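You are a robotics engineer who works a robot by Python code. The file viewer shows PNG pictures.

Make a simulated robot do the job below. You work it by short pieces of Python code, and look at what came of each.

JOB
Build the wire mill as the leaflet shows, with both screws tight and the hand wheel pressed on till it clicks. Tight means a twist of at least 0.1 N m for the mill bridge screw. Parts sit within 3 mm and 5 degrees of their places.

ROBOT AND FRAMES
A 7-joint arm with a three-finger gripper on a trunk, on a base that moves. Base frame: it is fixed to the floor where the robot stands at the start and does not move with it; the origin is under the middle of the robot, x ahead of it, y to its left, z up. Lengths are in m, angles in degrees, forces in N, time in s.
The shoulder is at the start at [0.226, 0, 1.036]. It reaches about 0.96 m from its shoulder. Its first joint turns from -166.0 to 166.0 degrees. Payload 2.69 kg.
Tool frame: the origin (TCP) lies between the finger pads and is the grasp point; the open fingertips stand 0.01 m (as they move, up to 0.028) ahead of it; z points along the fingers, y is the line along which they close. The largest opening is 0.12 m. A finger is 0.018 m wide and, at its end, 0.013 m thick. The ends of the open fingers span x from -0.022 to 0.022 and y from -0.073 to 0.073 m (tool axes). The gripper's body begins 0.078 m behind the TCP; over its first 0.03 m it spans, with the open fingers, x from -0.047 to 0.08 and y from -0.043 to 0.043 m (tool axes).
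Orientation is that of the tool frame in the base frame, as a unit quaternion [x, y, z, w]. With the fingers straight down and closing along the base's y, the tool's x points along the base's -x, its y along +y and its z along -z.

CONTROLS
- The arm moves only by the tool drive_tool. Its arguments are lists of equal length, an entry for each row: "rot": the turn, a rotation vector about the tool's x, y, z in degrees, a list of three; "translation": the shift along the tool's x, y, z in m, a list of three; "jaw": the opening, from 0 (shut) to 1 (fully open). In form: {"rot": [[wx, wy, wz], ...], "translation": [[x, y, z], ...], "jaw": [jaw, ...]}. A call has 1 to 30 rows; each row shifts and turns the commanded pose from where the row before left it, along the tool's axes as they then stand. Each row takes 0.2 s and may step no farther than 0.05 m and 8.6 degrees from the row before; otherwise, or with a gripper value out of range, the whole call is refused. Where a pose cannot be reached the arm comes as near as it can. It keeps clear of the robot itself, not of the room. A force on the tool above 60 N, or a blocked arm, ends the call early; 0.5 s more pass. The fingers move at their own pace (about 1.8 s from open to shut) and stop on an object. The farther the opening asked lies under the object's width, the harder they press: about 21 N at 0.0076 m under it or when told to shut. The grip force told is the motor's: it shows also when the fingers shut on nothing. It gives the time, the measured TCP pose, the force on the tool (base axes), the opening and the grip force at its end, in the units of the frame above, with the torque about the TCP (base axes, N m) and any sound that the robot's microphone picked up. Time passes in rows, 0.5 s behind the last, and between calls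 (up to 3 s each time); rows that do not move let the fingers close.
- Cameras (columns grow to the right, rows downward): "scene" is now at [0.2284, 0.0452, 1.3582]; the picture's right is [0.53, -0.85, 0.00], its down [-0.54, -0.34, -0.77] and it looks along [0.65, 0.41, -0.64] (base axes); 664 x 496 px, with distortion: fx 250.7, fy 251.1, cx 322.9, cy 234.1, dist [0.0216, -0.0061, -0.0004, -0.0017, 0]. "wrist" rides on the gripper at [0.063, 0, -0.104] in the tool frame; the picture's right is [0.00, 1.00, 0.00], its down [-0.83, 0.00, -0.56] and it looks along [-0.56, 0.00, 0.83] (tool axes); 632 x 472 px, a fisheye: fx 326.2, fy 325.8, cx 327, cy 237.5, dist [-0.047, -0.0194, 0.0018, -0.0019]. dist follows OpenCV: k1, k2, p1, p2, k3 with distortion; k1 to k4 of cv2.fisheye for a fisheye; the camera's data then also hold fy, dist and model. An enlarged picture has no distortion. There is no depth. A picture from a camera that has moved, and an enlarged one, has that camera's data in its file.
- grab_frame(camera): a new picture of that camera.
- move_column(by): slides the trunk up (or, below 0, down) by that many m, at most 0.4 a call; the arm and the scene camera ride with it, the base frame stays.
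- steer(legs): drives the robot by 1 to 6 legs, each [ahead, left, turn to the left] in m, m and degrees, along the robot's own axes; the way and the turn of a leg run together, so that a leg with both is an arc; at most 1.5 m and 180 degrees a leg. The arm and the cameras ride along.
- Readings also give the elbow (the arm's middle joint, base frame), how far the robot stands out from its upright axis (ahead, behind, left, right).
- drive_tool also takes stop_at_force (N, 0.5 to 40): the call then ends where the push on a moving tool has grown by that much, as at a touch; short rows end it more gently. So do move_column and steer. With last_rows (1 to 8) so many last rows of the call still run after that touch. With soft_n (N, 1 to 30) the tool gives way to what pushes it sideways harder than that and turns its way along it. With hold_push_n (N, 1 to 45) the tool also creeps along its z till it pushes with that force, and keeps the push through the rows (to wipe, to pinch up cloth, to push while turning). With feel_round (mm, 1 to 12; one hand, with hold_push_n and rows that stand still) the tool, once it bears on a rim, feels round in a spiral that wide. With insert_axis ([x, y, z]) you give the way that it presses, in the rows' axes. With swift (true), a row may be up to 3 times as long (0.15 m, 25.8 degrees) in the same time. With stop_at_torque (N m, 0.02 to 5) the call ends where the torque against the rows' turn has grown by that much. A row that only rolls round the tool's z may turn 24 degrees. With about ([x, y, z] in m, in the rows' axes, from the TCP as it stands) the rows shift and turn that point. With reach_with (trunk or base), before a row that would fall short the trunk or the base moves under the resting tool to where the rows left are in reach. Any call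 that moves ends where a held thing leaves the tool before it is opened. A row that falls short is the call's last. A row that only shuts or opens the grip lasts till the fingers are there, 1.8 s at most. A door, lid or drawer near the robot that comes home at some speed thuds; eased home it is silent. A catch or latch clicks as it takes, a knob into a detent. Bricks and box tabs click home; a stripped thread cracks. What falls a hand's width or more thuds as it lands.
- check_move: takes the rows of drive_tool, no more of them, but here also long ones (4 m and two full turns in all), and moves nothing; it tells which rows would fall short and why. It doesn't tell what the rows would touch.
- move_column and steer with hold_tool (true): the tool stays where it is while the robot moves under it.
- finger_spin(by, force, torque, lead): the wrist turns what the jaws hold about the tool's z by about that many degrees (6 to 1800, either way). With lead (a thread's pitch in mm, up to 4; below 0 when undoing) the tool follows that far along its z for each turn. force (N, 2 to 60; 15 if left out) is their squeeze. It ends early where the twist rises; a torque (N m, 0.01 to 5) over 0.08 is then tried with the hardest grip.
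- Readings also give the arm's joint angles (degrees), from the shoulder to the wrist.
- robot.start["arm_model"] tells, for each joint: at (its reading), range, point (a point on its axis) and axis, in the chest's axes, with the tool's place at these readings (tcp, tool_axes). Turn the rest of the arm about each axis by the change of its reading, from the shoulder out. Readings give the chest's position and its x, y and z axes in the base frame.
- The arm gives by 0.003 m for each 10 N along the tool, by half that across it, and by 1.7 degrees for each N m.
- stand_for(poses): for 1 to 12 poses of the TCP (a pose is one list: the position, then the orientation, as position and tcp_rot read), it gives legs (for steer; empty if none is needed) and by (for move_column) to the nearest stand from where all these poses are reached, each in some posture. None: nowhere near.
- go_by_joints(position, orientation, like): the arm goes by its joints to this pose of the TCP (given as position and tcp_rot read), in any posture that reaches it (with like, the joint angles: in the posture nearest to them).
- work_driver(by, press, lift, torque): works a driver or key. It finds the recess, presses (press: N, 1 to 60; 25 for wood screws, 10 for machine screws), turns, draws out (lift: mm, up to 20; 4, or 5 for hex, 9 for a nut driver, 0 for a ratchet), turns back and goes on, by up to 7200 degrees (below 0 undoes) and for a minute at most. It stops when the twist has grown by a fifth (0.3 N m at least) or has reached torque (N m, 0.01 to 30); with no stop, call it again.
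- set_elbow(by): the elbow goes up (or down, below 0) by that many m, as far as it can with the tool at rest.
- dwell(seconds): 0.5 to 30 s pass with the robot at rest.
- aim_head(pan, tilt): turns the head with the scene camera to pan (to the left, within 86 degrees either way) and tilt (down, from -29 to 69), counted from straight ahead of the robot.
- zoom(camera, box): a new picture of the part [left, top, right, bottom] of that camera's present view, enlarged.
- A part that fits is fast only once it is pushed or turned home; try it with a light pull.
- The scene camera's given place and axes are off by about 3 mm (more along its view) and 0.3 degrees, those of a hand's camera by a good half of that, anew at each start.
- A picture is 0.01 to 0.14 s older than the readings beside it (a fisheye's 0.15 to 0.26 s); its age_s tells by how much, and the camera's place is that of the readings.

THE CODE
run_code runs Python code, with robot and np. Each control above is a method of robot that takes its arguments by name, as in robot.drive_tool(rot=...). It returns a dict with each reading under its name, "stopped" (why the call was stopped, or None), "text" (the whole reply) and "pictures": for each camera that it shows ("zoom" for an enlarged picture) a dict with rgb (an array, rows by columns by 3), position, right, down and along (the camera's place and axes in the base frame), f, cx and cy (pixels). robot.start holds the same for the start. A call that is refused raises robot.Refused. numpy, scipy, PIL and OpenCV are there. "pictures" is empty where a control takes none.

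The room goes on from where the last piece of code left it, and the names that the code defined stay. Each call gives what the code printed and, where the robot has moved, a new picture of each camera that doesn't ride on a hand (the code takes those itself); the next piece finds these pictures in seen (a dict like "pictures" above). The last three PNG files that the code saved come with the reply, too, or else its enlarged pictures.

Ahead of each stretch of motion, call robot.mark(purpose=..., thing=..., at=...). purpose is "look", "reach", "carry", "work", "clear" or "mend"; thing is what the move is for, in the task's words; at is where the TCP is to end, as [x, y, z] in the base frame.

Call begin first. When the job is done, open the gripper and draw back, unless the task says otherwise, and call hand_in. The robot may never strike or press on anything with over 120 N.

Request:
begin()

```text
The code runs in /workdir/runs/start0.
time_s: 0.0
position: [0.3092, 0.3051, 1.1531]
tcp_rot: [0.0, 1.0, 0.0, 0.0]
contact_force: [0.8, -0.5, 0.2]
torque: [-0.02, 0.01, -0.05]
grip_width: 0.1203
grasp_force: 0.0
joint angles: [-8.1, 117.4, -48.5, 109.4, -46.6, 113.7, -42.5]
elbow: [0.5295, 0.0695, 1.2217]
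trunk travel left (down, up): [-0.613, 0.0]
robot x, y, heading: [-0.0016, 0.0033, -0.2]
stands out: [0.604, 0.306, 0.386, 0.306]
chest position: [0.1257, -0.0001, 1.0355]
chest axes: [[1.0, 0.0, 0.0], [0.0, 1.0, 0.0], [0.0, 0.0, 1.0]]
head pan, tilt: [32.0, 39.5]
at 0 s; pictures: scene
```

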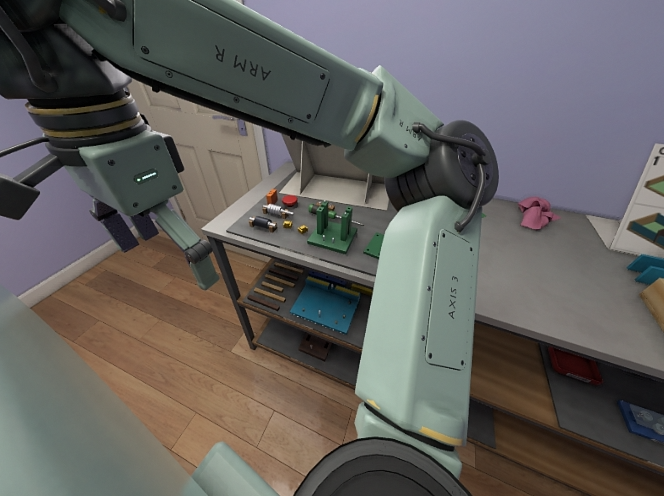

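```python
import json
print({k:(v if k not in('pictures',) else list(v)) for k,v in robot.start.items() if k!='text'})
p=robot.start['pictures']['scene']
print({k:v for k,v in p.items() if k!='rgb'})
z=robot.zoom(camera='scene',box=[230,130,430,280])
w=robot.grab_frame(camera='wrist')
from PIL import Image
Image.fromarray(z['pictures']['zoom']['rgb']).save('z.png')
Image.fromarray(w['pictures']['wrist']['rgb']).save('w.png')
print({k:v for k,v in z['pictures']['zoom'].items() if k!='rgb'}, z['pictures']['zoom']['rgb'].shape)
print(w['text'])
```

```text
{'stopped': None, 'time_s': 0.0, 'position': [0.3092, 0.3051, 1.1531], 'tcp_rot': [0.0, 1.0, 0.0, 0.0], 'contact_force': [0.8, -0.5, 0.2], 'torque': [-0.02, 0.01, -0.05], 'grip_width': 0.1203, 'grasp_force': 0.0, 'joint angles': [-8.1, 117.4, -48.5, 109.4, -46.6, 113.7, -42.5], 'elbow': [0.5295, 0.0695, 1.2217], 'trunk travel left (down, up)': [-0.613, 0.0], 'robot x, y, heading': [-0.0016, 0.0033, -0.2], 'stands out': [0.604, 0.306, 0.386, 0.306], 'chest position': [0.1257, -0.0001, 1.0355], 'chest axes': [[1.0, 0.0, 0.0], [0.0, 1.0, 0.0], [0.0, 0.0, 1.0]], 'head pan, tilt': [32.0, 39.5], 'pictures': ['scene', 'wrist'], 'arm_model': {'at': [-8.06, 117.35, -48.53, 109.35, -46.65, 113.75, -42.5], 'range': [[-164.0, 164.0], [-66.0, 124.0], [-147.0, 147.0], [2.0, 147.0], [-164.0, 164.0], [-115.0, 115.0], [-172.0, 172.0]], 'point': [[0.1, 0.0, 0.1], [0.1, 0.0, 0.0], [0.195, 0.0135, 0.0496], [0.4022, 0.0695, 0.1862], [0.349, 0.1531, 0.2547], [0.1838, 0.3045, 0.3533], [0.1838, 0.3045, 0.2833]], 'axis': [[0.0, 0.0, -1.0], [0.1403, -0.9901, 0.0], [0.8794, 0.1246, 0.4595], [-0.248, -0.704, 0.6655], [-0.6748, 0.6184, 0.4027], [-0.6756, -0.7372, 0.0], [0.0, 0.0, -1.0]], 'slides': [False, False, False, False, False, False, False], 'tcp':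 [0.1838, 0.3045, 0.1179], 'tool_axes': [[-1.0, 0.0, 0.0], [0.0, 1.0, 0.0], [0.0, 0.0, -1.0]]}}
{'position': array([0.2284, 0.0452, 1.3582]), 'right': array([ 0.5293, -0.8484,  0.    ]), 'down': array([-0.5396, -0.3367, -0.7717]), 'along': array([ 0.6547,  0.4085, -0.636 ]), 'f': 250.7, 'cx': 322.9, 'cy': 234.1, 'fy': 251.1, 'dist': array([ 0.0216, -0.0061, -0.0004, -0.0017,  0.    ]), 'model': 'radial', 'age_s': 0.029}
{'position': array([0.2284, 0.0452, 1.3582]), 'right': array([ 0.5293, -0.8484,  0.    ]), 'down': array([-0.5396, -0.3367, -0.7717]), 'along': array([ 0.6547,  0.4085, -0.636 ]), 'f': 835.3, 'cx': 307.8, 'cy': 345.1, 'age_s': 0.029} (498, 664, 3)
taken
at 0 s; pictures: z.png, w.png
```

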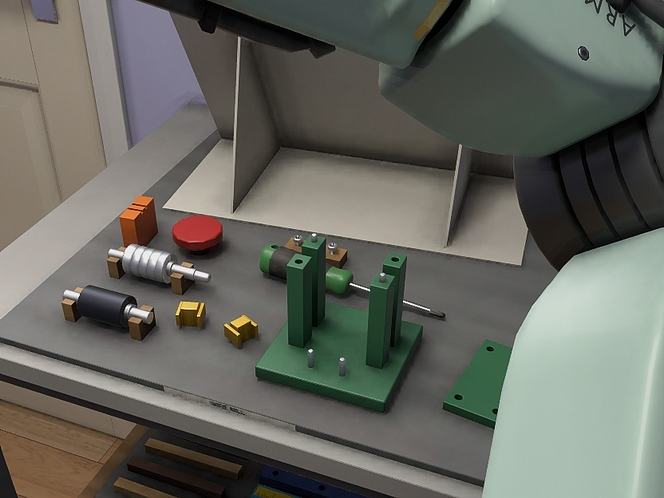

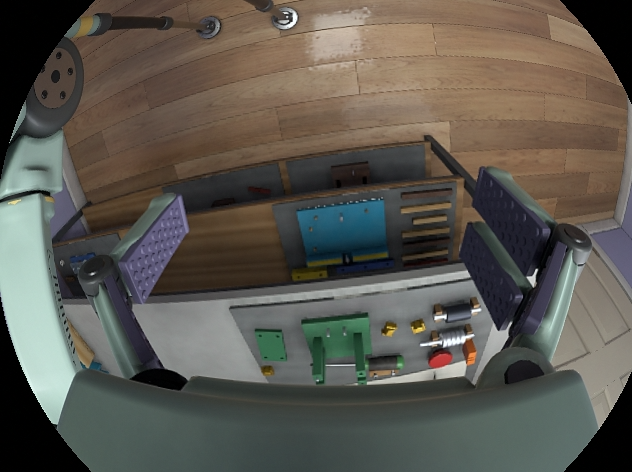

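```python
import cv2
from scipy.spatial.transform import Rotation as R
np.set_printoptions(precision=4,suppress=True)
def ray(p,u,v):
    m=p.get('model')
    K=np.array([[p['f'],0,p['cx']],[0,p.get('fy',p['f']),p['cy']],[0,0,1.]])
    pt=np.array([[[u,v]]],float)
    if m is None or 'dist' not in p: x,y=(u-p['cx'])/p['f'],(v-p['cy'])/p['f']
    elif m=='radial': x,y=cv2.undistortPoints(pt,K,np.array(p['dist'],float))[0,0]
    else: x,y=cv2.fisheye.undistortPoints(pt,K,np.array(p['dist'],float)[:4])[0,0]
    d=x*np.array(p['right'])+y*np.array(p['down'])+np.array(p['along'])
    return np.array(p['position'],float),d/np.linalg.norm(d)
def onz(p,u,v,z):
    o,d=ray(p,u,v); return o+d*(z-o[2])/d[2]
def tri(obs):
    A=np.zeros((3,3));b=np.zeros(3);rs=[]
    for p,u,v in obs:
        o,d=ray(p,u,v);M=np.eye(3)-np.outer(d,d);A+=M;b+=M@o;rs.append((M,o))
    x=np.linalg.solve(A,b)
    return x,[round(float(np.linalg.norm(M@(x-o))),4) for M,o in rs]
def proj(p,X):
    X=np.atleast_2d(np.array(X,float))-np.array(p['position'])
    c=np.stack([X@np.array(p['right']),X@np.array(p['down']),X@np.array(p['along'])],1)
    K=np.array([[p['f'],0,p['cx']],[0,p.get('fy',p['f']),p['cy']],[0,0,1.]])
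    m=p.get('model')
    if m is None or 'dist' not in p: return (c[:,:2]/c[:,2:])*p['f']+[p['cx'],p['cy']]
    if m=='radial': return cv2.projectPoints(c,np.zeros(3),np.zeros(3),K,np.array(p['dist'],float))[0][:,0]
    return cv2.fisheye.projectPoints(c[None],np.zeros(3),np.zeros(3),K,np.array(p['dist'],float)[:4])[0][0]
def save(p,n): Image.fromarray(p['rgb']).save(n)
def zm(cam,box,n=None):
    p=robot.zoom(camera=cam,box=[int(b) for b in box])['pictures']['zoom']
    if n: save(p,n)
    return p
z0=z['pictures']['zoom']; w0=w['pictures']['wrist']
print({k:v for k,v in w0.items() if k!='rgb'})
wz0=zm('wrist',[240,270,500,400],'wz.png')
print({k:v for k,v in wz0.items() if k!='rgb'})
print(tri([(z0,197,229),(w0,441,359)]))
print(tri([(z0,256,366),(w0,369,314)]))
print(tri([(z0,386,403),(w0,302,320)]))
z1=zm('scene',[540,120,664,290],'z1.png')
```

```text
{'position': array([0.2452, 0.3042, 1.2575]), 'right': array([-0.005 ,  1.    , -0.0005]), 'down': array([0.8312, 0.0044, 0.5559]), 'along': array([ 0.5558,  0.0023, -0.8312]), 'f': 326.2, 'cx': 327.0, 'cy': 237.5, 'fy': 325.8, 'dist': array([-0.047 , -0.0194,  0.0018, -0.0019]), 'model': 'fisheye', 'age_s': 0.198}
{'position': array([0.2452, 0.3042, 1.2575]), 'right': array([-0.005 ,  1.    , -0.0005]), 'down': array([0.8312, 0.0044, 0.5559]), 'along': array([ 0.5558,  0.0023, -0.8312]), 'f': 639.5, 'cx': 195.6, 'cy': 78.4, 'age_s': 0.198}
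(array([0.823 , 0.5576, 0.8767]), [0.0039, 0.0039])
(array([0.68  , 0.3828, 0.8638]), [0.0055, 0.0055])
(array([0.6988, 0.2616, 0.8628]), [0.0064, 0.0064])
at 0 s; pictures: wz.png, z1.png
```

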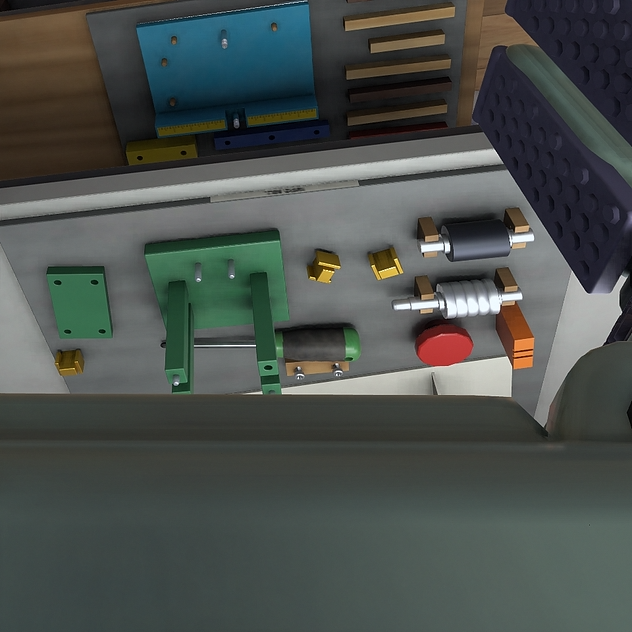

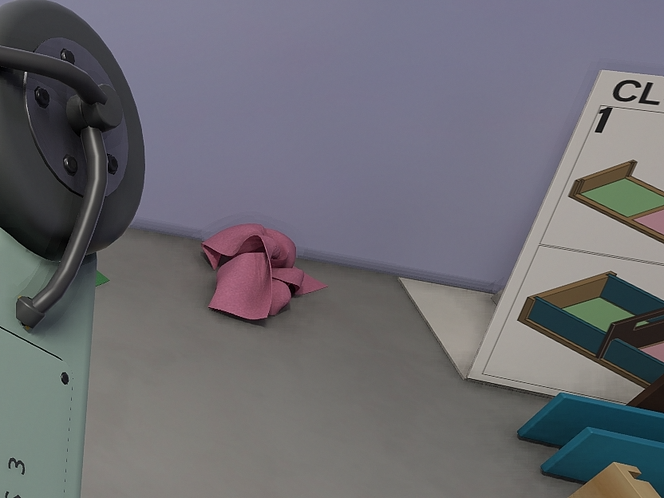

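```python
s0=robot.start['pictures']['scene']
zt=0.85
for n,(u,v) in dict(pl_nl=(163,207),pl_nr=(523,265),pl_fl=(222,140),g1n=(233,212),g1f=(280,147),g2n=(447,246),g2f=(472,175),tab_fl=(190,103),tab_e1=(0,345),tab_e2=(480,478)).items():
    print(n,onz(z0,u,v,zt))
for n,(u,v) in dict(wall1=(140,229),wall2=(490,290),cl=(466,378)).items():
    print(n,onz(z1,u,v,zt))
a=zm('scene',[130,50,330,250],'a.png')
b=zm('scene',[240,170,340,245],'b.png')
c=zm('scene',[290,185,400,268],'c.png')
```

```text
pl_nl [0.8803 0.6562 0.85  ]
pl_nr [0.9905 0.2461 0.85  ]
pl_fl [1.0625 0.7034 0.85  ]
g1n [0.9152 0.5783 0.85  ]
g1f [1.0867 0.6248 0.85  ]
g2n [0.9816 0.3318 0.85  ]
g2f [1.1503 0.3745 0.85  ]
tab_fl [1.1361 0.8164 0.85  ]
tab_e1 [0.5958 0.6215 0.85  ]
tab_e2 [0.6825 0.1658 0.85  ]
wall1 [ 1.2841 -0.0797  0.85  ]
wall2 [ 1.3472 -0.4333  0.85  ]
cl [ 1.1372 -0.3786  0.85  ]
at 0 s; pictures: a.png, b.png, c.png
```

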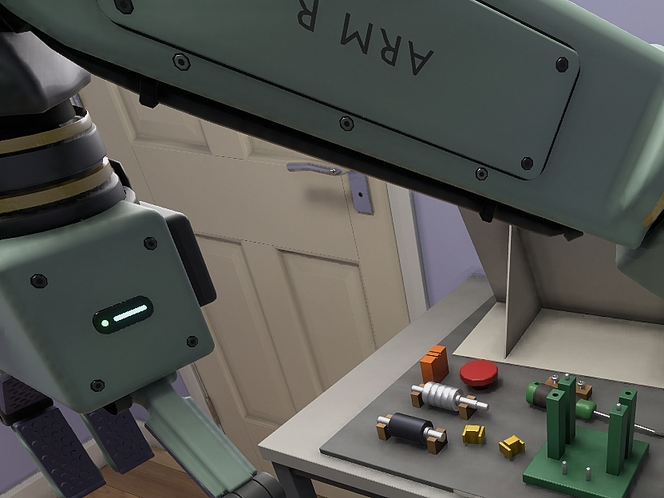

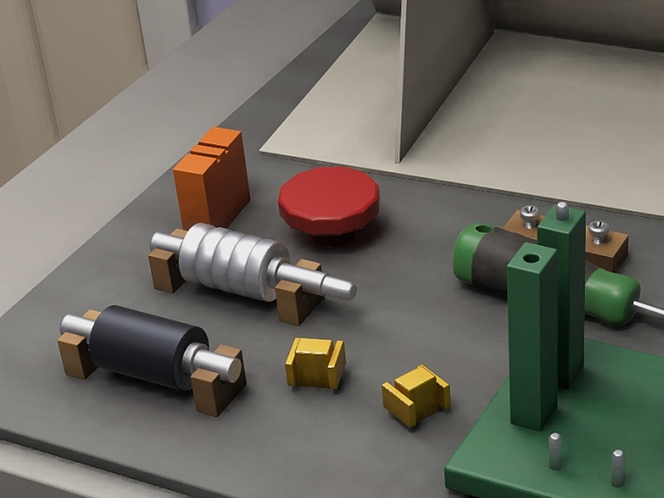

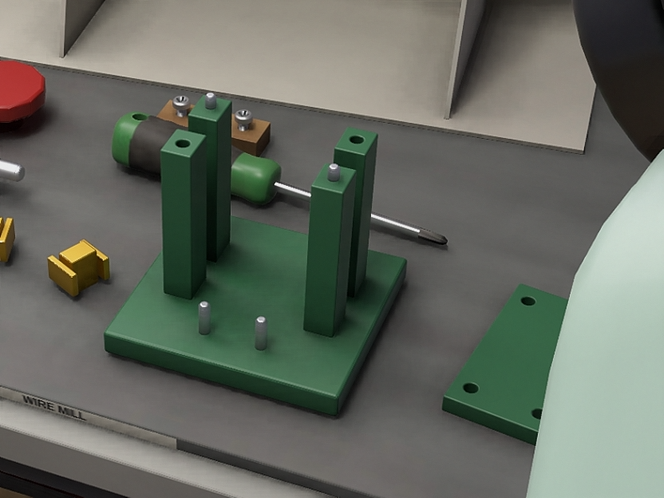

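```python
AM=robot.start['arm_model']
q0=np.array(AM['at']);PT=np.array(AM['point']);AX=np.array(AM['axis']);AX/=np.linalg.norm(AX,axis=1)[:,None];RNG=np.array(AM['range'])
TCP0=np.array(AM['tcp']);TA0=np.array(AM['tool_axes']).T
def fk(q,chest=None):
    Rm=np.eye(3);t=np.zeros(3);pts=[]
    for i in range(7):
        pts.append(Rm@PT[i]+t)
        Ri=R.from_rotvec(AX[i]*np.radians(q[i]-q0[i])).as_matrix()
        t=Rm@(PT[i]-Ri@PT[i])+t;Rm=Rm@Ri
    p=Rm@TCP0+t;Rt=Rm@TA0;pts=np.array(pts)
    if chest is not None:
        cp,cR=chest;p=cR@p+cp;Rt=cR@Rt;pts=pts@cR.T+cp
    return p,Rt,pts
from scipy.optimize import least_squares
def ik(p,Rt,chest,seed,elbow=None,wq=0.002):
    def f(q):
        a,b,pts=fk(q,chest)
        r=[(a-p)*100,R.from_matrix(b.T@Rt).as_rotvec()*30,(q-seed)*wq]
        if elbow is not None: r.append([(pts[3][2]-elbow)*5])
        return np.concatenate(r)
    s=least_squares(f,np.clip(seed,RNG[:,0]+.5,RNG[:,1]-.5),bounds=(RNG[:,0],RNG[:,1]))
    a,b,pts=fk(s.x,chest)
    return s.x,np.linalg.norm(a-p),np.degrees(np.linalg.norm(R.from_matrix(b.T@Rt).as_rotvec())),pts
def chest_of(r): return np.array(r['chest position']),np.array(r['chest axes']).T
def chest_at(x,y,h,z=1.0355):
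    Rz=R.from_euler('z',h,degrees=True).as_matrix();return np.array([x,y,0])+Rz@np.array([0.1257,0,z]),Rz
def Rdown(yaw):
    # fingers down, tool x (camera side) pointing at this heading
    c,s=np.cos(np.radians(yaw)),np.sin(np.radians(yaw))
    x=np.array([c,s,0]);zz=np.array([0,0,-1.]);return np.stack([x,np.cross(zz,x),zz],1)
def quat(M): return R.from_matrix(M).as_quat().tolist()
ch=chest_of(robot.start)
for yaw in (180,135,100,55,10,-35,-80):
    q,e,er,pts=ik(np.array([0.58,-0.05,1.2]),Rdown(yaw),ch,q0+[70,0,0,0,0,0,(180-yaw)-70])
    print(yaw,q.round(0),round(e,4),round(er,1),pts[3])
import inspect
print([m for m in dir(robot) if not m.startswith('_')])
```

```text
180 [  71.  124.  -53.   96.  -47.  115. -133.] 0.0033 0.7 [ 0.3434 -0.2628  1.2545]
135 [ 71. 124. -53.  96. -47. 115. -88.] 0.0033 0.7 [ 0.3434 -0.2628  1.2545]
100 [ 71. 124. -53.  96. -47. 115. -53.] 0.0033 0.7 [ 0.3434 -0.2628  1.2545]
55 [ 71. 124. -53.  96. -47. 115.  -8.] 0.0033 0.7 [ 0.3434 -0.2628  1.2545]
10 [ 71. 124. -53.  96. -47. 115.  37.] 0.0033 0.7 [ 0.3434 -0.2628  1.2545]
-35 [ 71. 124. -53.  96. -47. 115.  82.] 0.0033 0.7 [ 0.3434 -0.2628  1.2545]
-80 [ 71. 124. -53.  96. -47. 115. 127.] 0.0033 0.7 [ 0.3434 -0.2628  1.2545]
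['Refused', 'start']
at 0 s; pictures: none, as the robot has not moved
```

```python
tp=np.array([0.60,-0.06,1.14]);Rt=Rdown(60)
q,e,er,pts=ik(tp,Rt,ch,np.array([68,118,-53,96,-47,112,-10.]))
print(q,e,er,pts[3])
robot.mark(purpose='look',thing='leaflet',at=tp.tolist())
r=robot.go_by_joints(position=tp.tolist(),orientation=quat(Rt),like=q.tolist())
print(r['text'])
a=zm('scene',[220,40,460,280],'a.png')
```

```text
[ 69.7822 117.4219 -56.8072 101.7351 -53.4987 112.4658 -12.2252] 5.970010113132401e-07 9.860125254504686e-05 [ 0.3608 -0.2813  1.2185]
time_s: 3.3
position: [0.5993, -0.0611, 1.1401]
tcp_rot: [0.866, 0.5, -0.001, -0.003]
contact_force: [-0.1, -0.1, 0.6]
torque: [-0.01, 0.01, -0.01]
grip_width: 0.1203
grasp_force: 0.1
joint angles: [69.8, 117.3, -56.9, 101.7, -53.4, 112.4, -12.3]
elbow: [0.3638, -0.2799, 1.2176]
trunk travel left (down, up): [-0.613, 0.0]
robot x, y, heading: [-0.0016, 0.0033, -0.2]
stands out: [0.681, 0.306, 0.306, 0.355]
chest position: [0.1259, -0.0001, 1.0356]
chest axes: [[1.0, 0.0, -0.0002], [0.0, 1.0, 0.0], [0.0002, 0.0, 1.0]]
head pan, tilt: [32.0, 39.5]
at 3 s; pictures: scene, a.png
```

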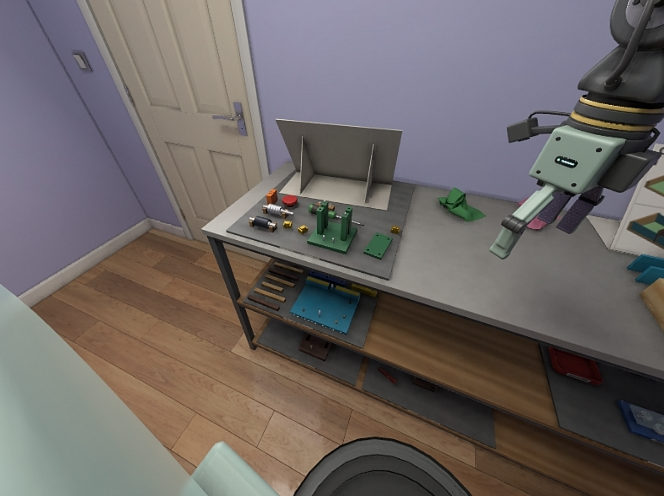

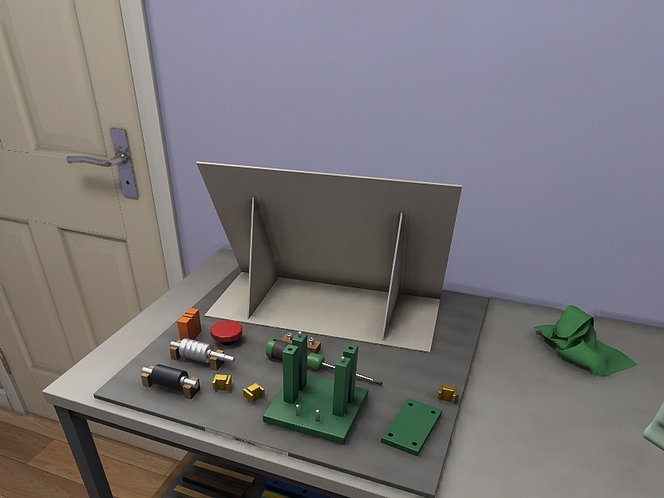

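```python
A0=a
S1={}
for n,box in dict(l=[240,175,330,243],m=[295,190,385,258],r=[345,205,435,273],b=[265,105,415,218]).items():
    S1[n]=zm('scene',box,'s1%s.png'%n if n!='l' else None)
for n,(u,v) in dict(pl_nl=(206,316),pl_nr=(431,351),pl_fl=(241,272),pl_fr=(440,299),tab_fl=(222,249),wall=(600,315),tab_nl=(43,392),tab_n=(385,497),mat_nl=(95,395),mat_nr=(434,497),mat_fr=(489,297)).items():
    print(n,onz(A0,u,v,0.85))
```

```text
pl_nl [0.8785 0.6513 0.85  ]
pl_nr [0.9915 0.247  0.85  ]
pl_fl [1.0643 0.7068 0.85  ]
pl_fr [1.1768 0.2984 0.85  ]
tab_fl [1.1383 0.817  0.85  ]
wall [1.2775 0.0186 0.85  ]
tab_nl [0.564  0.7179 0.85  ]
tab_n [0.6523 0.1787 0.85  ]
mat_nl [0.6017 0.6435 0.85  ]
mat_nr [0.6846 0.1269 0.85  ]
mat_fr [1.2367 0.218  0.85  ]
at 3 s; pictures: s1m.png, s1r.png, s1b.png
```

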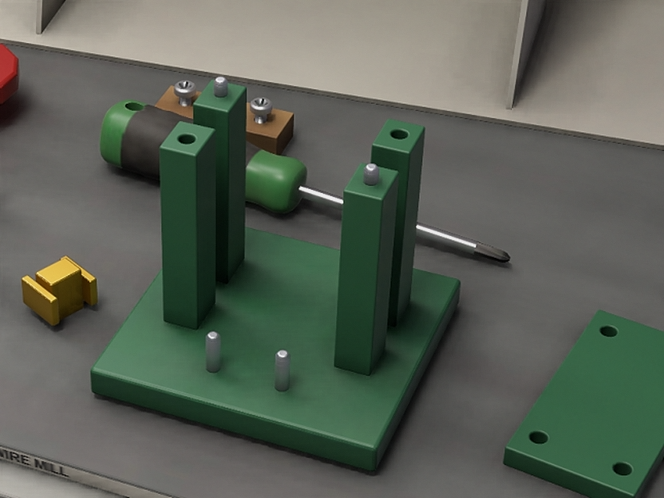

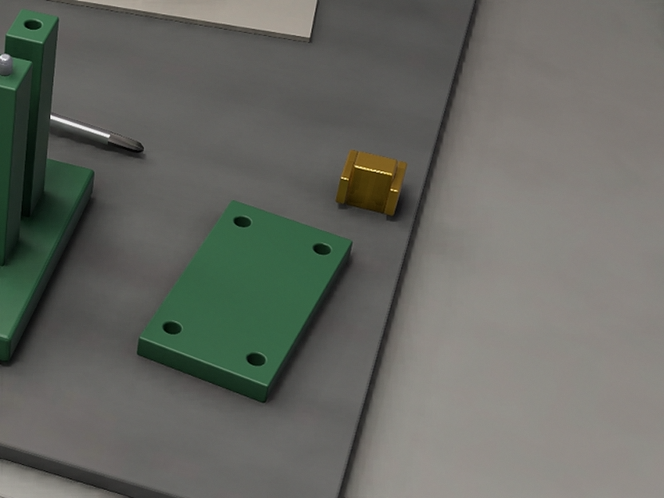

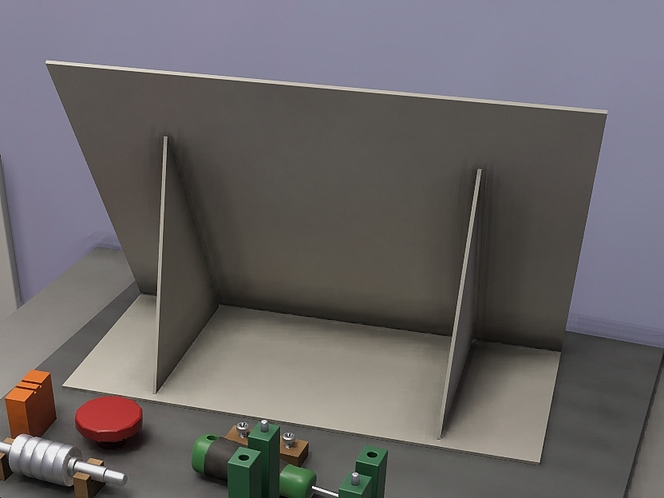

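```python
def onplane(p,u,v,P0,n):
    o,d=ray(p,u,v);return o+d*((np.array(P0)-o)@n)/(d@n)
hs=np.radians(15.5);us=np.array([np.cos(hs),np.sin(hs),0]);vs=np.array([-np.sin(hs),np.cos(hs),0])
BL=onz(S1['b'],137,294,0.853);BR=onz(S1['b'],560,352,0.853)
TL=onplane(S1['b'],47,62,BL,vs);TR=onplane(S1['b'],607,112,BR,vs)
print(BL,BR,TL,TR,np.linalg.norm(TL-TR),np.linalg.norm(TL-BL),(BL-TL)@us)
hb=np.radians(9.5);ub=np.array([np.cos(hb),np.sin(hb),0]);vb=np.array([-np.sin(hb),np.cos(hb),0])
for P in ([1.1383,0.817,0],[1.2775,0.0186,0],[0.564,0.7179,0],[0.6523,0.1787,0],BL,BR,TL,TR,[0.752,0.333,0]): print(np.array(P)@ub,np.array(P)@vb)
```

```text
[1.0577 0.7055 0.853 ] [1.1691 0.2969 0.853 ] [0.9192 0.6671 1.1129] [1.1386 0.2884 1.0797] 0.4388647499676058 0.2969443749463794 0.1436947363434819
1.2575327942180041 0.6179216467047086
1.263049741432822 -0.19250340429842322
0.674752755514379 0.6149675836381563
0.6728481050500391 0.06858868369178323
1.1596086669667232 0.521262330494371
1.2020208758565012 0.09987565685519405
1.0167011054239592 0.5062421405247362
1.1705530012173575 0.09656824995581063
0.7966476251076037 0.2043173057046685
at 3 s; pictures: none, as the robot has not moved
```

```python
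def B(U,V,z): return U*ub+V*vb+np.array([0,0,z])
def UV(P): P=np.array(P);return np.array([P@ub,P@vb,P[2]])
def leg_to(r,x,y,h):
    x0,y0,h0=r['robot x, y, heading'];dh=h-h0
    d=R.from_euler('z',-(h0+dh/2),degrees=True).apply([x-x0,y-y0,0])
    s=np.sinc(np.radians(dh)/2/np.pi)
    return [float(d[0]/s),float(d[1]/s),float(dh)]
bt=B(0.285,0.20,0)
chn=chest_at(bt[0],bt[1],9.5)
def Rpitch(yaw,th):
    # tool pointing toward heading yaw, th below the horizontal, camera on top
    M=Rdown(yaw);return M@R.from_euler('y',90-th,degrees=True).as_matrix()
for V in (0.2,0.3,0.4):
  for th in (90,84):
    Rt=Rpitch(12,th);cam=B(1.18,V,1.24);tp=cam-Rt@np.array([0.063,0,-0.104])
    q,e,er,pts=ik(tp,Rt,chn,np.array(r['joint angles']))
    print(V,th,Rt[:,2],UV(tp),q.round(0),round(e,4),round(er,1),UV(pts[3]))
leg=leg_to(r,bt[0],bt[1],9.5);print(leg)
robot.mark(purpose='look',thing='leaflet',at=B(0.885,0.14,1.14).tolist())
r=robot.steer(legs=[leg]);print(r['text'])
```

```text
0.2 90 [ 0.  0. -1.] [1.1171 0.1973 1.136 ] [ 26. 119. -83.  44. -73. 115.  22.] 0.0 0.0 [0.8083 0.0956 1.2126]
0.2 84 [ 0.1022  0.0217 -0.9945] [1.1283 0.1977 1.13  ] [ 30. 119. -82.  52. -73. 107.  24.] 0.0 0.0 [0.7991 0.073  1.2131]
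0.3 90 [ 0.  0. -1.] [1.1171 0.2973 1.136 ] [ 14. 119. -84.  40. -74. 115.  29.] 0.0 0.0 [0.8239 0.1581 1.2114]
0.3 84 [ 0.1022  0.0217 -0.9945] [1.1283 0.2977 1.13  ] [ 19. 119. -84.  49. -74. 108.  32.] 0.0 0.0 [0.8187 0.133  1.213 ]
0.4 90 [ 0.  0. -1.] [1.1171 0.3973 1.136 ] [ -6. 120. -97.  21. -73. 115.  27.] 0.0001 0.0 [0.8204 0.2677 1.2096]
0.4 84 [ 0.1022  0.0217 -0.9945] [1.1283 0.3977 1.13  ] [  2. 118. -86.  37. -79. 110.  34.] 0.0 0.0 [0.8284 0.2223 1.2069]
[0.2687180644210627, 0.22022395997450256, 9.7]
time_s: 5.9
position: [0.8579, 0.2789, 1.1389]
tcp_rot: [0.82, 0.572, 0.0, -0.002]
contact_force: [0.7, -0.9, 0.8]
torque: [0.02, 0.02, 0.02]
grip_width: 0.1203
grasp_force: 0.0
joint angles: [69.8, 117.3, -56.9, 101.8, -53.4, 112.5, -12.4]
elbow: [0.6573, 0.0213, 1.218]
trunk travel left (down, up): [-0.613, 0.0]
robot x, y, heading: [0.2547, 0.2399, 9.6]
stands out: [0.681, 0.306, 0.306, 0.355]
chest position: [0.3809, 0.26, 1.0357]
chest axes: [[0.9862, 0.1657, -0.0001], [-0.1657, 0.9862, -0.0001], [0.0001, 0.0001, 1.0]]
head pan, tilt: [32.0, 39.5]
at 6 s; pictures: scene
```

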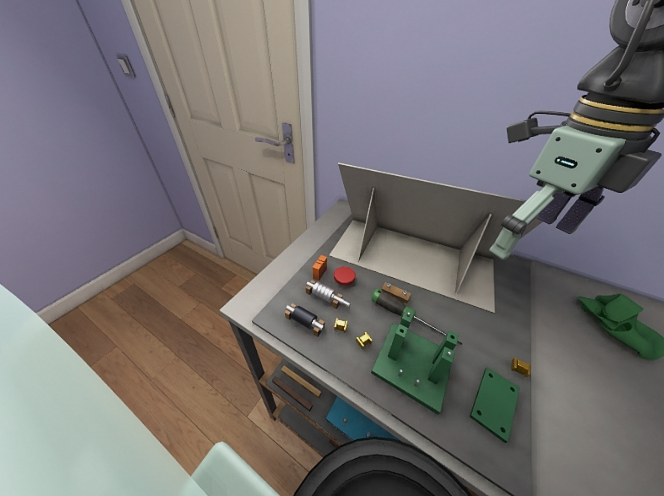

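```python
S2={'full':seen['scene']}
for n,box in dict(l=[272,250,392,340],m=[360,300,510,412],b=[320,150,540,315],r=[445,345,575,442],d=[365,272,475,354]).items():
    S2[n]=zm('scene',box,'s2%s.png'%n if n in 'lmb' else None)
w1=robot.grab_frame(camera='wrist')['pictures']['wrist']
```

```text
at 6 s; pictures: s2l.png, s2m.png, s2b.png
```

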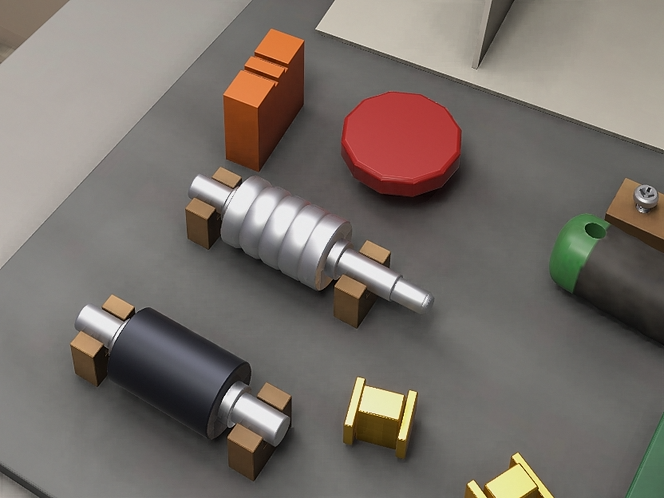

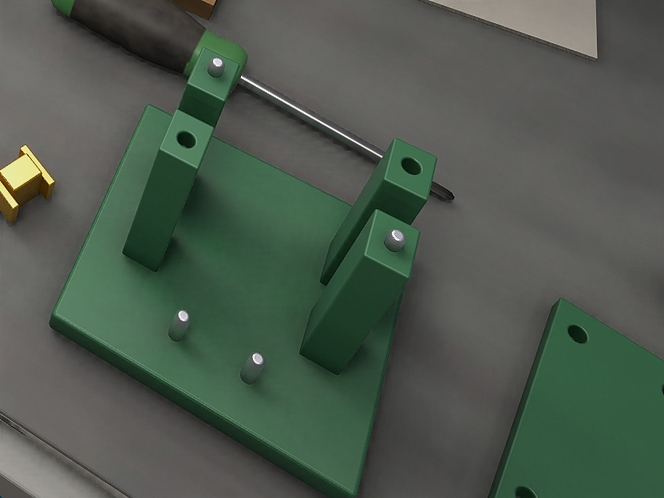

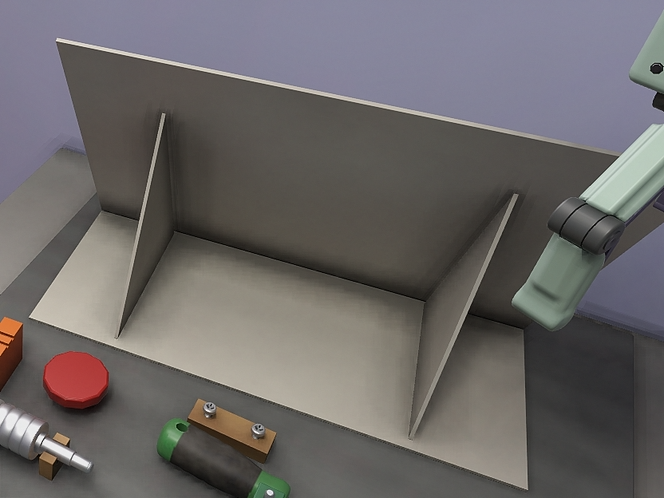

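```python
def T(*obs):
    x,e=tri(obs);return UV(x),e
print('TL',T((S1['b'],47,62),(S2['b'],57,40)))
print('plNL',T((S1['b'],63,386),(S2['b'],29,318)))
print('plNR',T((S1['b'],540,463),(S2['b'],528,489)))
print('tabFL',T((S1['b'],97,246),(S2['b'],62,148)))
print('hole NL',T((S1['m'],187,139),(S2['m'],186,139)))
print('hole FR',T((S1['m'],399,133),(S2['m'],411,165)))
print('pin FL',T((S1['m'],221,80),(S2['m'],217,62)))
print('pin NR',T((S1['m'],372,167),(S2['m'],397,235)))
print('gpin L',T((S1['m'],213,335),(S2['m'],184,314)))
print('gpin R',T((S1['m'],283,354),(S2['m'],257,359)))
print('base NL top',T((S1['m'],92,368),(S2['m'],50,319)))
print('wall',UV(onz(S2['b'],660,335,0.85)),UV(onz(S2['b'],62,148,0.85)))
print('top edge',UV(onz(S2['b'],610,155,1.11)))
```

```text
TL (array([1.0059, 0.4997, 1.1161]), [0.0003, 0.0003])
plNL (array([0.9674, 0.4966, 0.8546]), [0.0004, 0.0004])
plNR (array([1.0113, 0.0805, 0.8524]), [0.0002, 0.0002])
tabFL (array([1.2606, 0.6236, 0.8471]), [0.0, 0.0])
hole NL (array([0.7869, 0.2445, 0.9546]), [0.0003, 0.0003])
hole FR (array([0.8214, 0.1686, 0.9554]), [0.0004, 0.0004])
pin FL (array([0.8218, 0.2445, 0.9614]), [0.0005, 0.0005])
pin NR (array([0.7867, 0.1687, 0.9613]), [0.0005, 0.0005])
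gpin L (array([0.7594, 0.2218, 0.883 ]), [0.0001, 0.0001])
gpin R (array([0.7584, 0.1917, 0.8833]), [0.0005, 0.0005])
base NL top (array([0.7363, 0.2668, 0.8685]), [0.0014, 0.0014])
wall [ 1.263  -0.0106  0.85  ] [1.2564 0.6214 0.85  ]
top edge [1.0501 0.1383 1.11  ]
at 6 s; pictures: none, as the robot has not moved
```

```python
from scipy.spatial.transform import Slerp
from scipy.ndimage import gaussian_filter1d
def pose(r): return np.array(r['position'],float),R.from_quat(r['tcp_rot']).as_matrix()
def plan(p0,R0,j0,wps,v=0.035,w=7.0,rnd=0.02,ramp=2):
    # wps: (pos,Rm,jaw); rounded corners, eased ends
    P=[p0]+[np.array(x[0],float) for x in wps];Q=[R0]+[x[1] for x in wps];J=[j0]+[x[2] for x in wps]
    L=[max(np.linalg.norm(P[i+1]-P[i])/v,np.degrees(np.linalg.norm(R.from_matrix(Q[i].T@Q[i+1]).as_rotvec()))/w,1e-3) for i in range(len(wps))]
    S=np.r_[0,np.cumsum(L)];N=600;s=np.linspace(0,S[-1],N)
    X=np.stack([np.interp(s,S,np.array(P)[:,k]) for k in range(3)],1)
    qq=Slerp(S,R.from_matrix(Q))(np.clip(s,0,S[-1])).as_quat()
    for i in range(1,N):
        if qq[i]@qq[i-1]<0: qq[i]*=-1
    jj=np.interp(s,S,J)
    if len(wps)>1 and rnd>0:
        sg=min(rnd/v/S[-1]*N,N/8)
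        def sm(Y):
            Z=np.concatenate([2*Y[0]-Y[:0:-1],Y,2*Y[-1]-Y[-2::-1]]);return gaussian_filter1d(Z,sg,axis=0)[N-1:2*N-1]
        X=sm(X);qq=sm(qq)
    n=max(int(np.ceil(S[-1]+ramp)),2)
    sp=np.array([min(1,(i+1)/(ramp+1),(n-i)/(ramp+1)) for i in range(n)]);t=np.cumsum(sp)/sp.sum()*(N-1)
    out=[]
    for ti in t:
        i=min(int(ti),N-2);f=ti-i
        out.append((X[i]*(1-f)+X[i+1]*f,R.from_quat(qq[i]*(1-f)+qq[i+1]*f).as_matrix(),float(np.clip(jj[i]*(1-f)+jj[i+1]*f,0,1))))
    out[-1]=(P[-1],Q[-1],float(J[-1]))
    return out
def rows(p0,R0,ps):
    rot=[];tr=[];jw=[]
    for p,Rm,j in ps:
        tr.append((R0.T@(p-p0)).tolist());rot.append(np.degrees(R.from_matrix(R0.T@Rm).as_rotvec()).tolist());jw.append(float(j));p0,R0=p,Rm
    return dict(rot=rot,translation=tr,jaw=jw)
JAW=1.0
def show(r):
    p,Rm=pose(r)
    print('t',r['time_s'],'UVz',UV(p),'yaw',round(np.degrees(np.arctan2(Rm[1,0],Rm[0,0]))-9.5,2),'z',Rm[:,2].round(3),'F',r['contact_force'],'T',r['torque'],'w',r['grip_width'],r['grasp_force'],'q',r['joint angles'],'elb',UV(r['elbow']).round(3),'stop',r['stopped'])
    ex=[l for l in r['text'].split('\n') if l.split(':')[0] not in ('time_s','position','tcp_rot','contact_force','torque','grip_width','grasp_force','joint angles','elbow','trunk travel left (down, up)','robot x, y, heading','stands out','chest position','chest axes','head pan, tilt')]
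    if ex: print('   ',ex)
def go(wps,check=False,v=0.035,w=7.0,rnd=0.02,ramp=2,tail=0,**kw):
    global r,JAW
    p0,R0=pose(r);ps=plan(p0,R0,JAW,wps,v,w,rnd,ramp);ps+=[ps[-1]]*tail
    if check:
        print(len(ps),robot.check_move(**rows(p0,R0,ps[:30]))['text']);return ps
    while ps:
        c,ps=ps[:30],ps[30:]
        r=robot.drive_tool(**rows(p0,R0,c),**kw);JAW=c[-1][2];p0,R0=c[-1][:2]
        if r['stopped']: break
    show(r)
def wr(n=None):
    p=robot.grab_frame(camera='wrist')['pictures']['wrist']
    if n: save(p,n)
    return p
wps=[(B(0.99,0.17,1.185),Rpitch(35,70),1),(B(1.08,0.20,1.18),Rpitch(20,72),1),(B(1.128,0.23,1.132),Rpitch(15,86),1)]
ps=go(wps,check=True)
for p,Rm,j in ps: print(UV(p),UV(p+Rm@[0,0.073,0.012]),UV(p+Rm@[0,-0.073,0.012]))
```

```text
13 every row is in reach
[0.8976 0.1355 1.1415] [0.96   0.0974 1.1297] [0.8356 0.174  1.1293]
[0.9086 0.1396 1.1466] [0.9685 0.0977 1.1355] [0.8497 0.1825 1.1338]
[0.925  0.1457 1.1544] [0.9809 0.0984 1.144 ] [0.8714 0.1949 1.1409]
[0.9415 0.1519 1.1621] [0.9928 0.0995 1.1521] [0.8937 0.2067 1.1485]
[0.9579 0.158  1.1699] [1.0041 0.1011 1.1598] [0.9165 0.2179 1.1566]
[0.9745 0.1642 1.1775] [1.0153 0.1033 1.167 ] [0.94   0.2284 1.165 ]
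[0.9948 0.1715 1.1829] [1.0296 0.1071 1.1718] [0.9671 0.2391 1.1713]
[1.0234 0.1811 1.1831] [1.052  0.1139 1.1717] [1.0022 0.2511 1.1718]
[1.0548 0.1918 1.1809] [1.077  0.1221 1.1694] [1.0399 0.2633 1.1696]
[1.0832 0.2033 1.1724] [1.0996 0.1322 1.1607] [1.0731 0.2757 1.161 ]
[1.1063 0.2165 1.1536] [1.1183 0.1445 1.1416] [1.0985 0.2891 1.142 ]
[1.1208 0.2255 1.1392] [1.13   0.1531 1.1272] [1.1141 0.2982 1.1274]
[1.128 0.23  1.132] [1.1358 0.1574 1.12  ] [1.1218 0.3027 1.12  ]
at 6 s; pictures: scene
```

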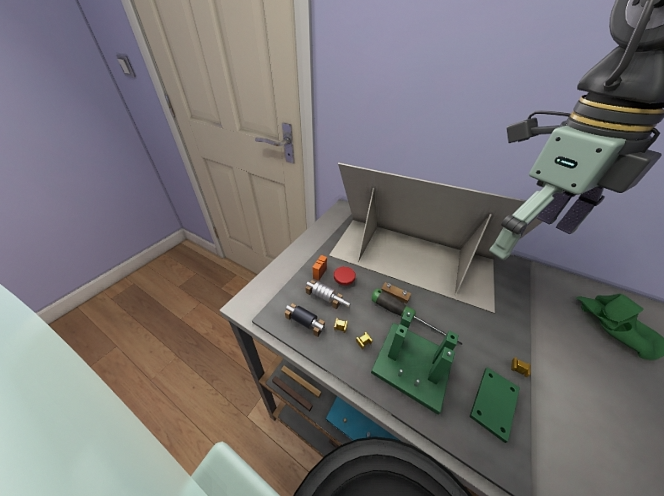

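```python
robot.mark(purpose='look',thing='leaflet',at=wps[-1][0].tolist())
go(wps)
L1=wr('w.png')
Image.fromarray(L1['rgb'][::-1,::-1]).resize((1264,944),Image.LANCZOS).save('w.png')
```

```text
t 9.0 UVz [1.1293 0.2296 1.1319] yaw 5.56 z [ 0.066  0.019 -0.998] F [0.3, 0.3, 0.5] T [-0.01, 0.01, 0.0] w 0.1203 0.1 q [25.6, 118.6, -81.9, 50.5, -73.3, 110.0, 24.5] elb [0.817 0.093 1.213] stop None
    ["joints allow a turn about the tool's z of: [150.0, -190.0]"]
at 9 s; pictures: scene, w.png
```

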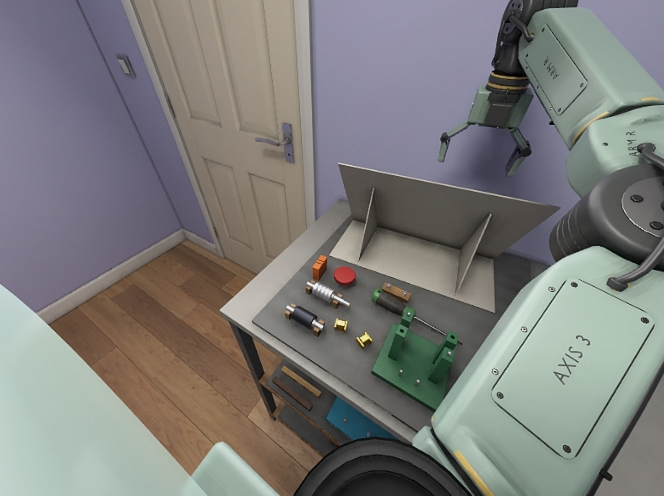

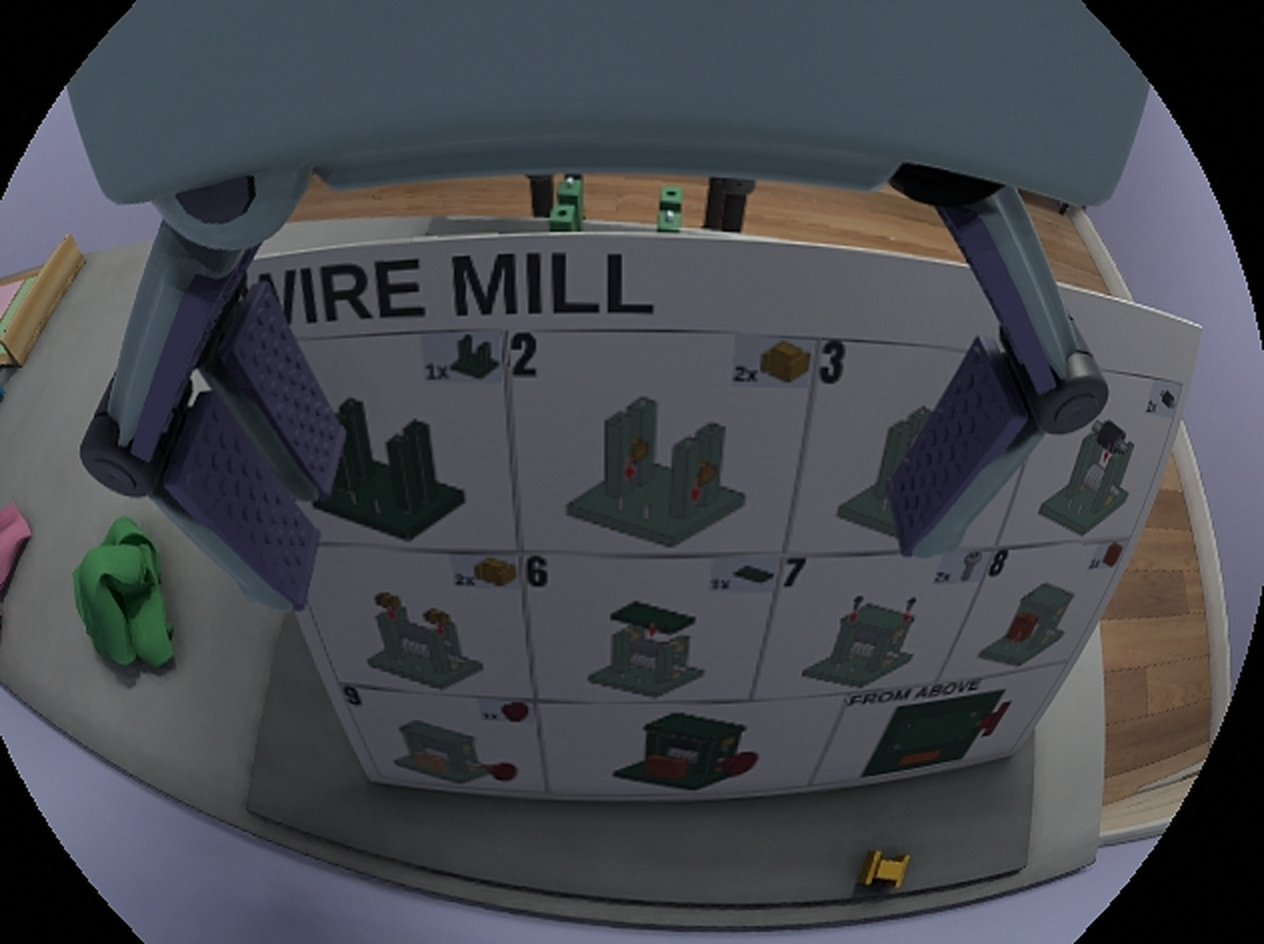

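```python
BC=(B(1.0059,0.4997,1.1161))  # top left corner of the board
hs=np.radians(15.5);us=np.array([np.cos(hs),np.sin(hs),0]);vs=np.array([-np.sin(hs),np.cos(hs),0])
dn=us*0.5-np.array([0,0,0.866])
def bpt(a,b): # a: from the reader's left, b: from the top
    return BC-vs*0.42+np.multiply.outer(a,vs)+np.multiply.outer(b,dn)+us*0.002
def panel(a0,a1,b0,b1,ppm=6000,gain=2.0):
    c=proj(L1cur,np.array([bpt(a,b) for a in (a0,a1) for b in (b0,b1)]))
    lo=np.maximum(c.min(0)-4,0);hi=np.minimum(c.max(0)+4,[632,472])
    p=zm('wrist',[*lo,*hi])
    a,b=np.meshgrid(np.arange(a0,a1,1/ppm),np.arange(b0,b1,1/ppm))
    m=proj(p,bpt(a.ravel(),b.ravel())).reshape(*a.shape,2).astype(np.float32)
    im=cv2.remap(p['rgb'],m[...,0],m[...,1],cv2.INTER_CUBIC).astype(float)
    return np.clip(im*gain,0,255).astype(np.uint8)
L1cur=L1
pn={}
for i in range(3):
    for j in range(4):
        pn[i,j]=panel(0.005+j*0.1025-0.006,0.005+(j+1)*0.1025+0.006,0.028+i*0.087-0.006,0.028+(i+1)*0.087+0.006)
def hs_(l):
    h=min(x.shape[0] for x in l);return np.hstack([x[:h] for x in l])
def vs_(l):
    w_=min(x.shape[1] for x in l);return np.vstack([x[:,:w_] for x in l])
Image.fromarray(vs_([hs_([pn[0,0],pn[0,1]]),hs_([pn[0,2],pn[0,3]])])).save('p1.png')
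Image.fromarray(vs_([hs_([pn[1,0],pn[1,1]]),hs_([pn[1,2],pn[1,3]])])).save('p2.png')
Image.fromarray(vs_([hs_([pn[2,0],pn[2,1]]),hs_([pn[2,2],pn[2,3]])])).save('p3.png')
```

```text
at 9 s; pictures: p1.png, p2.png, p3.png
```

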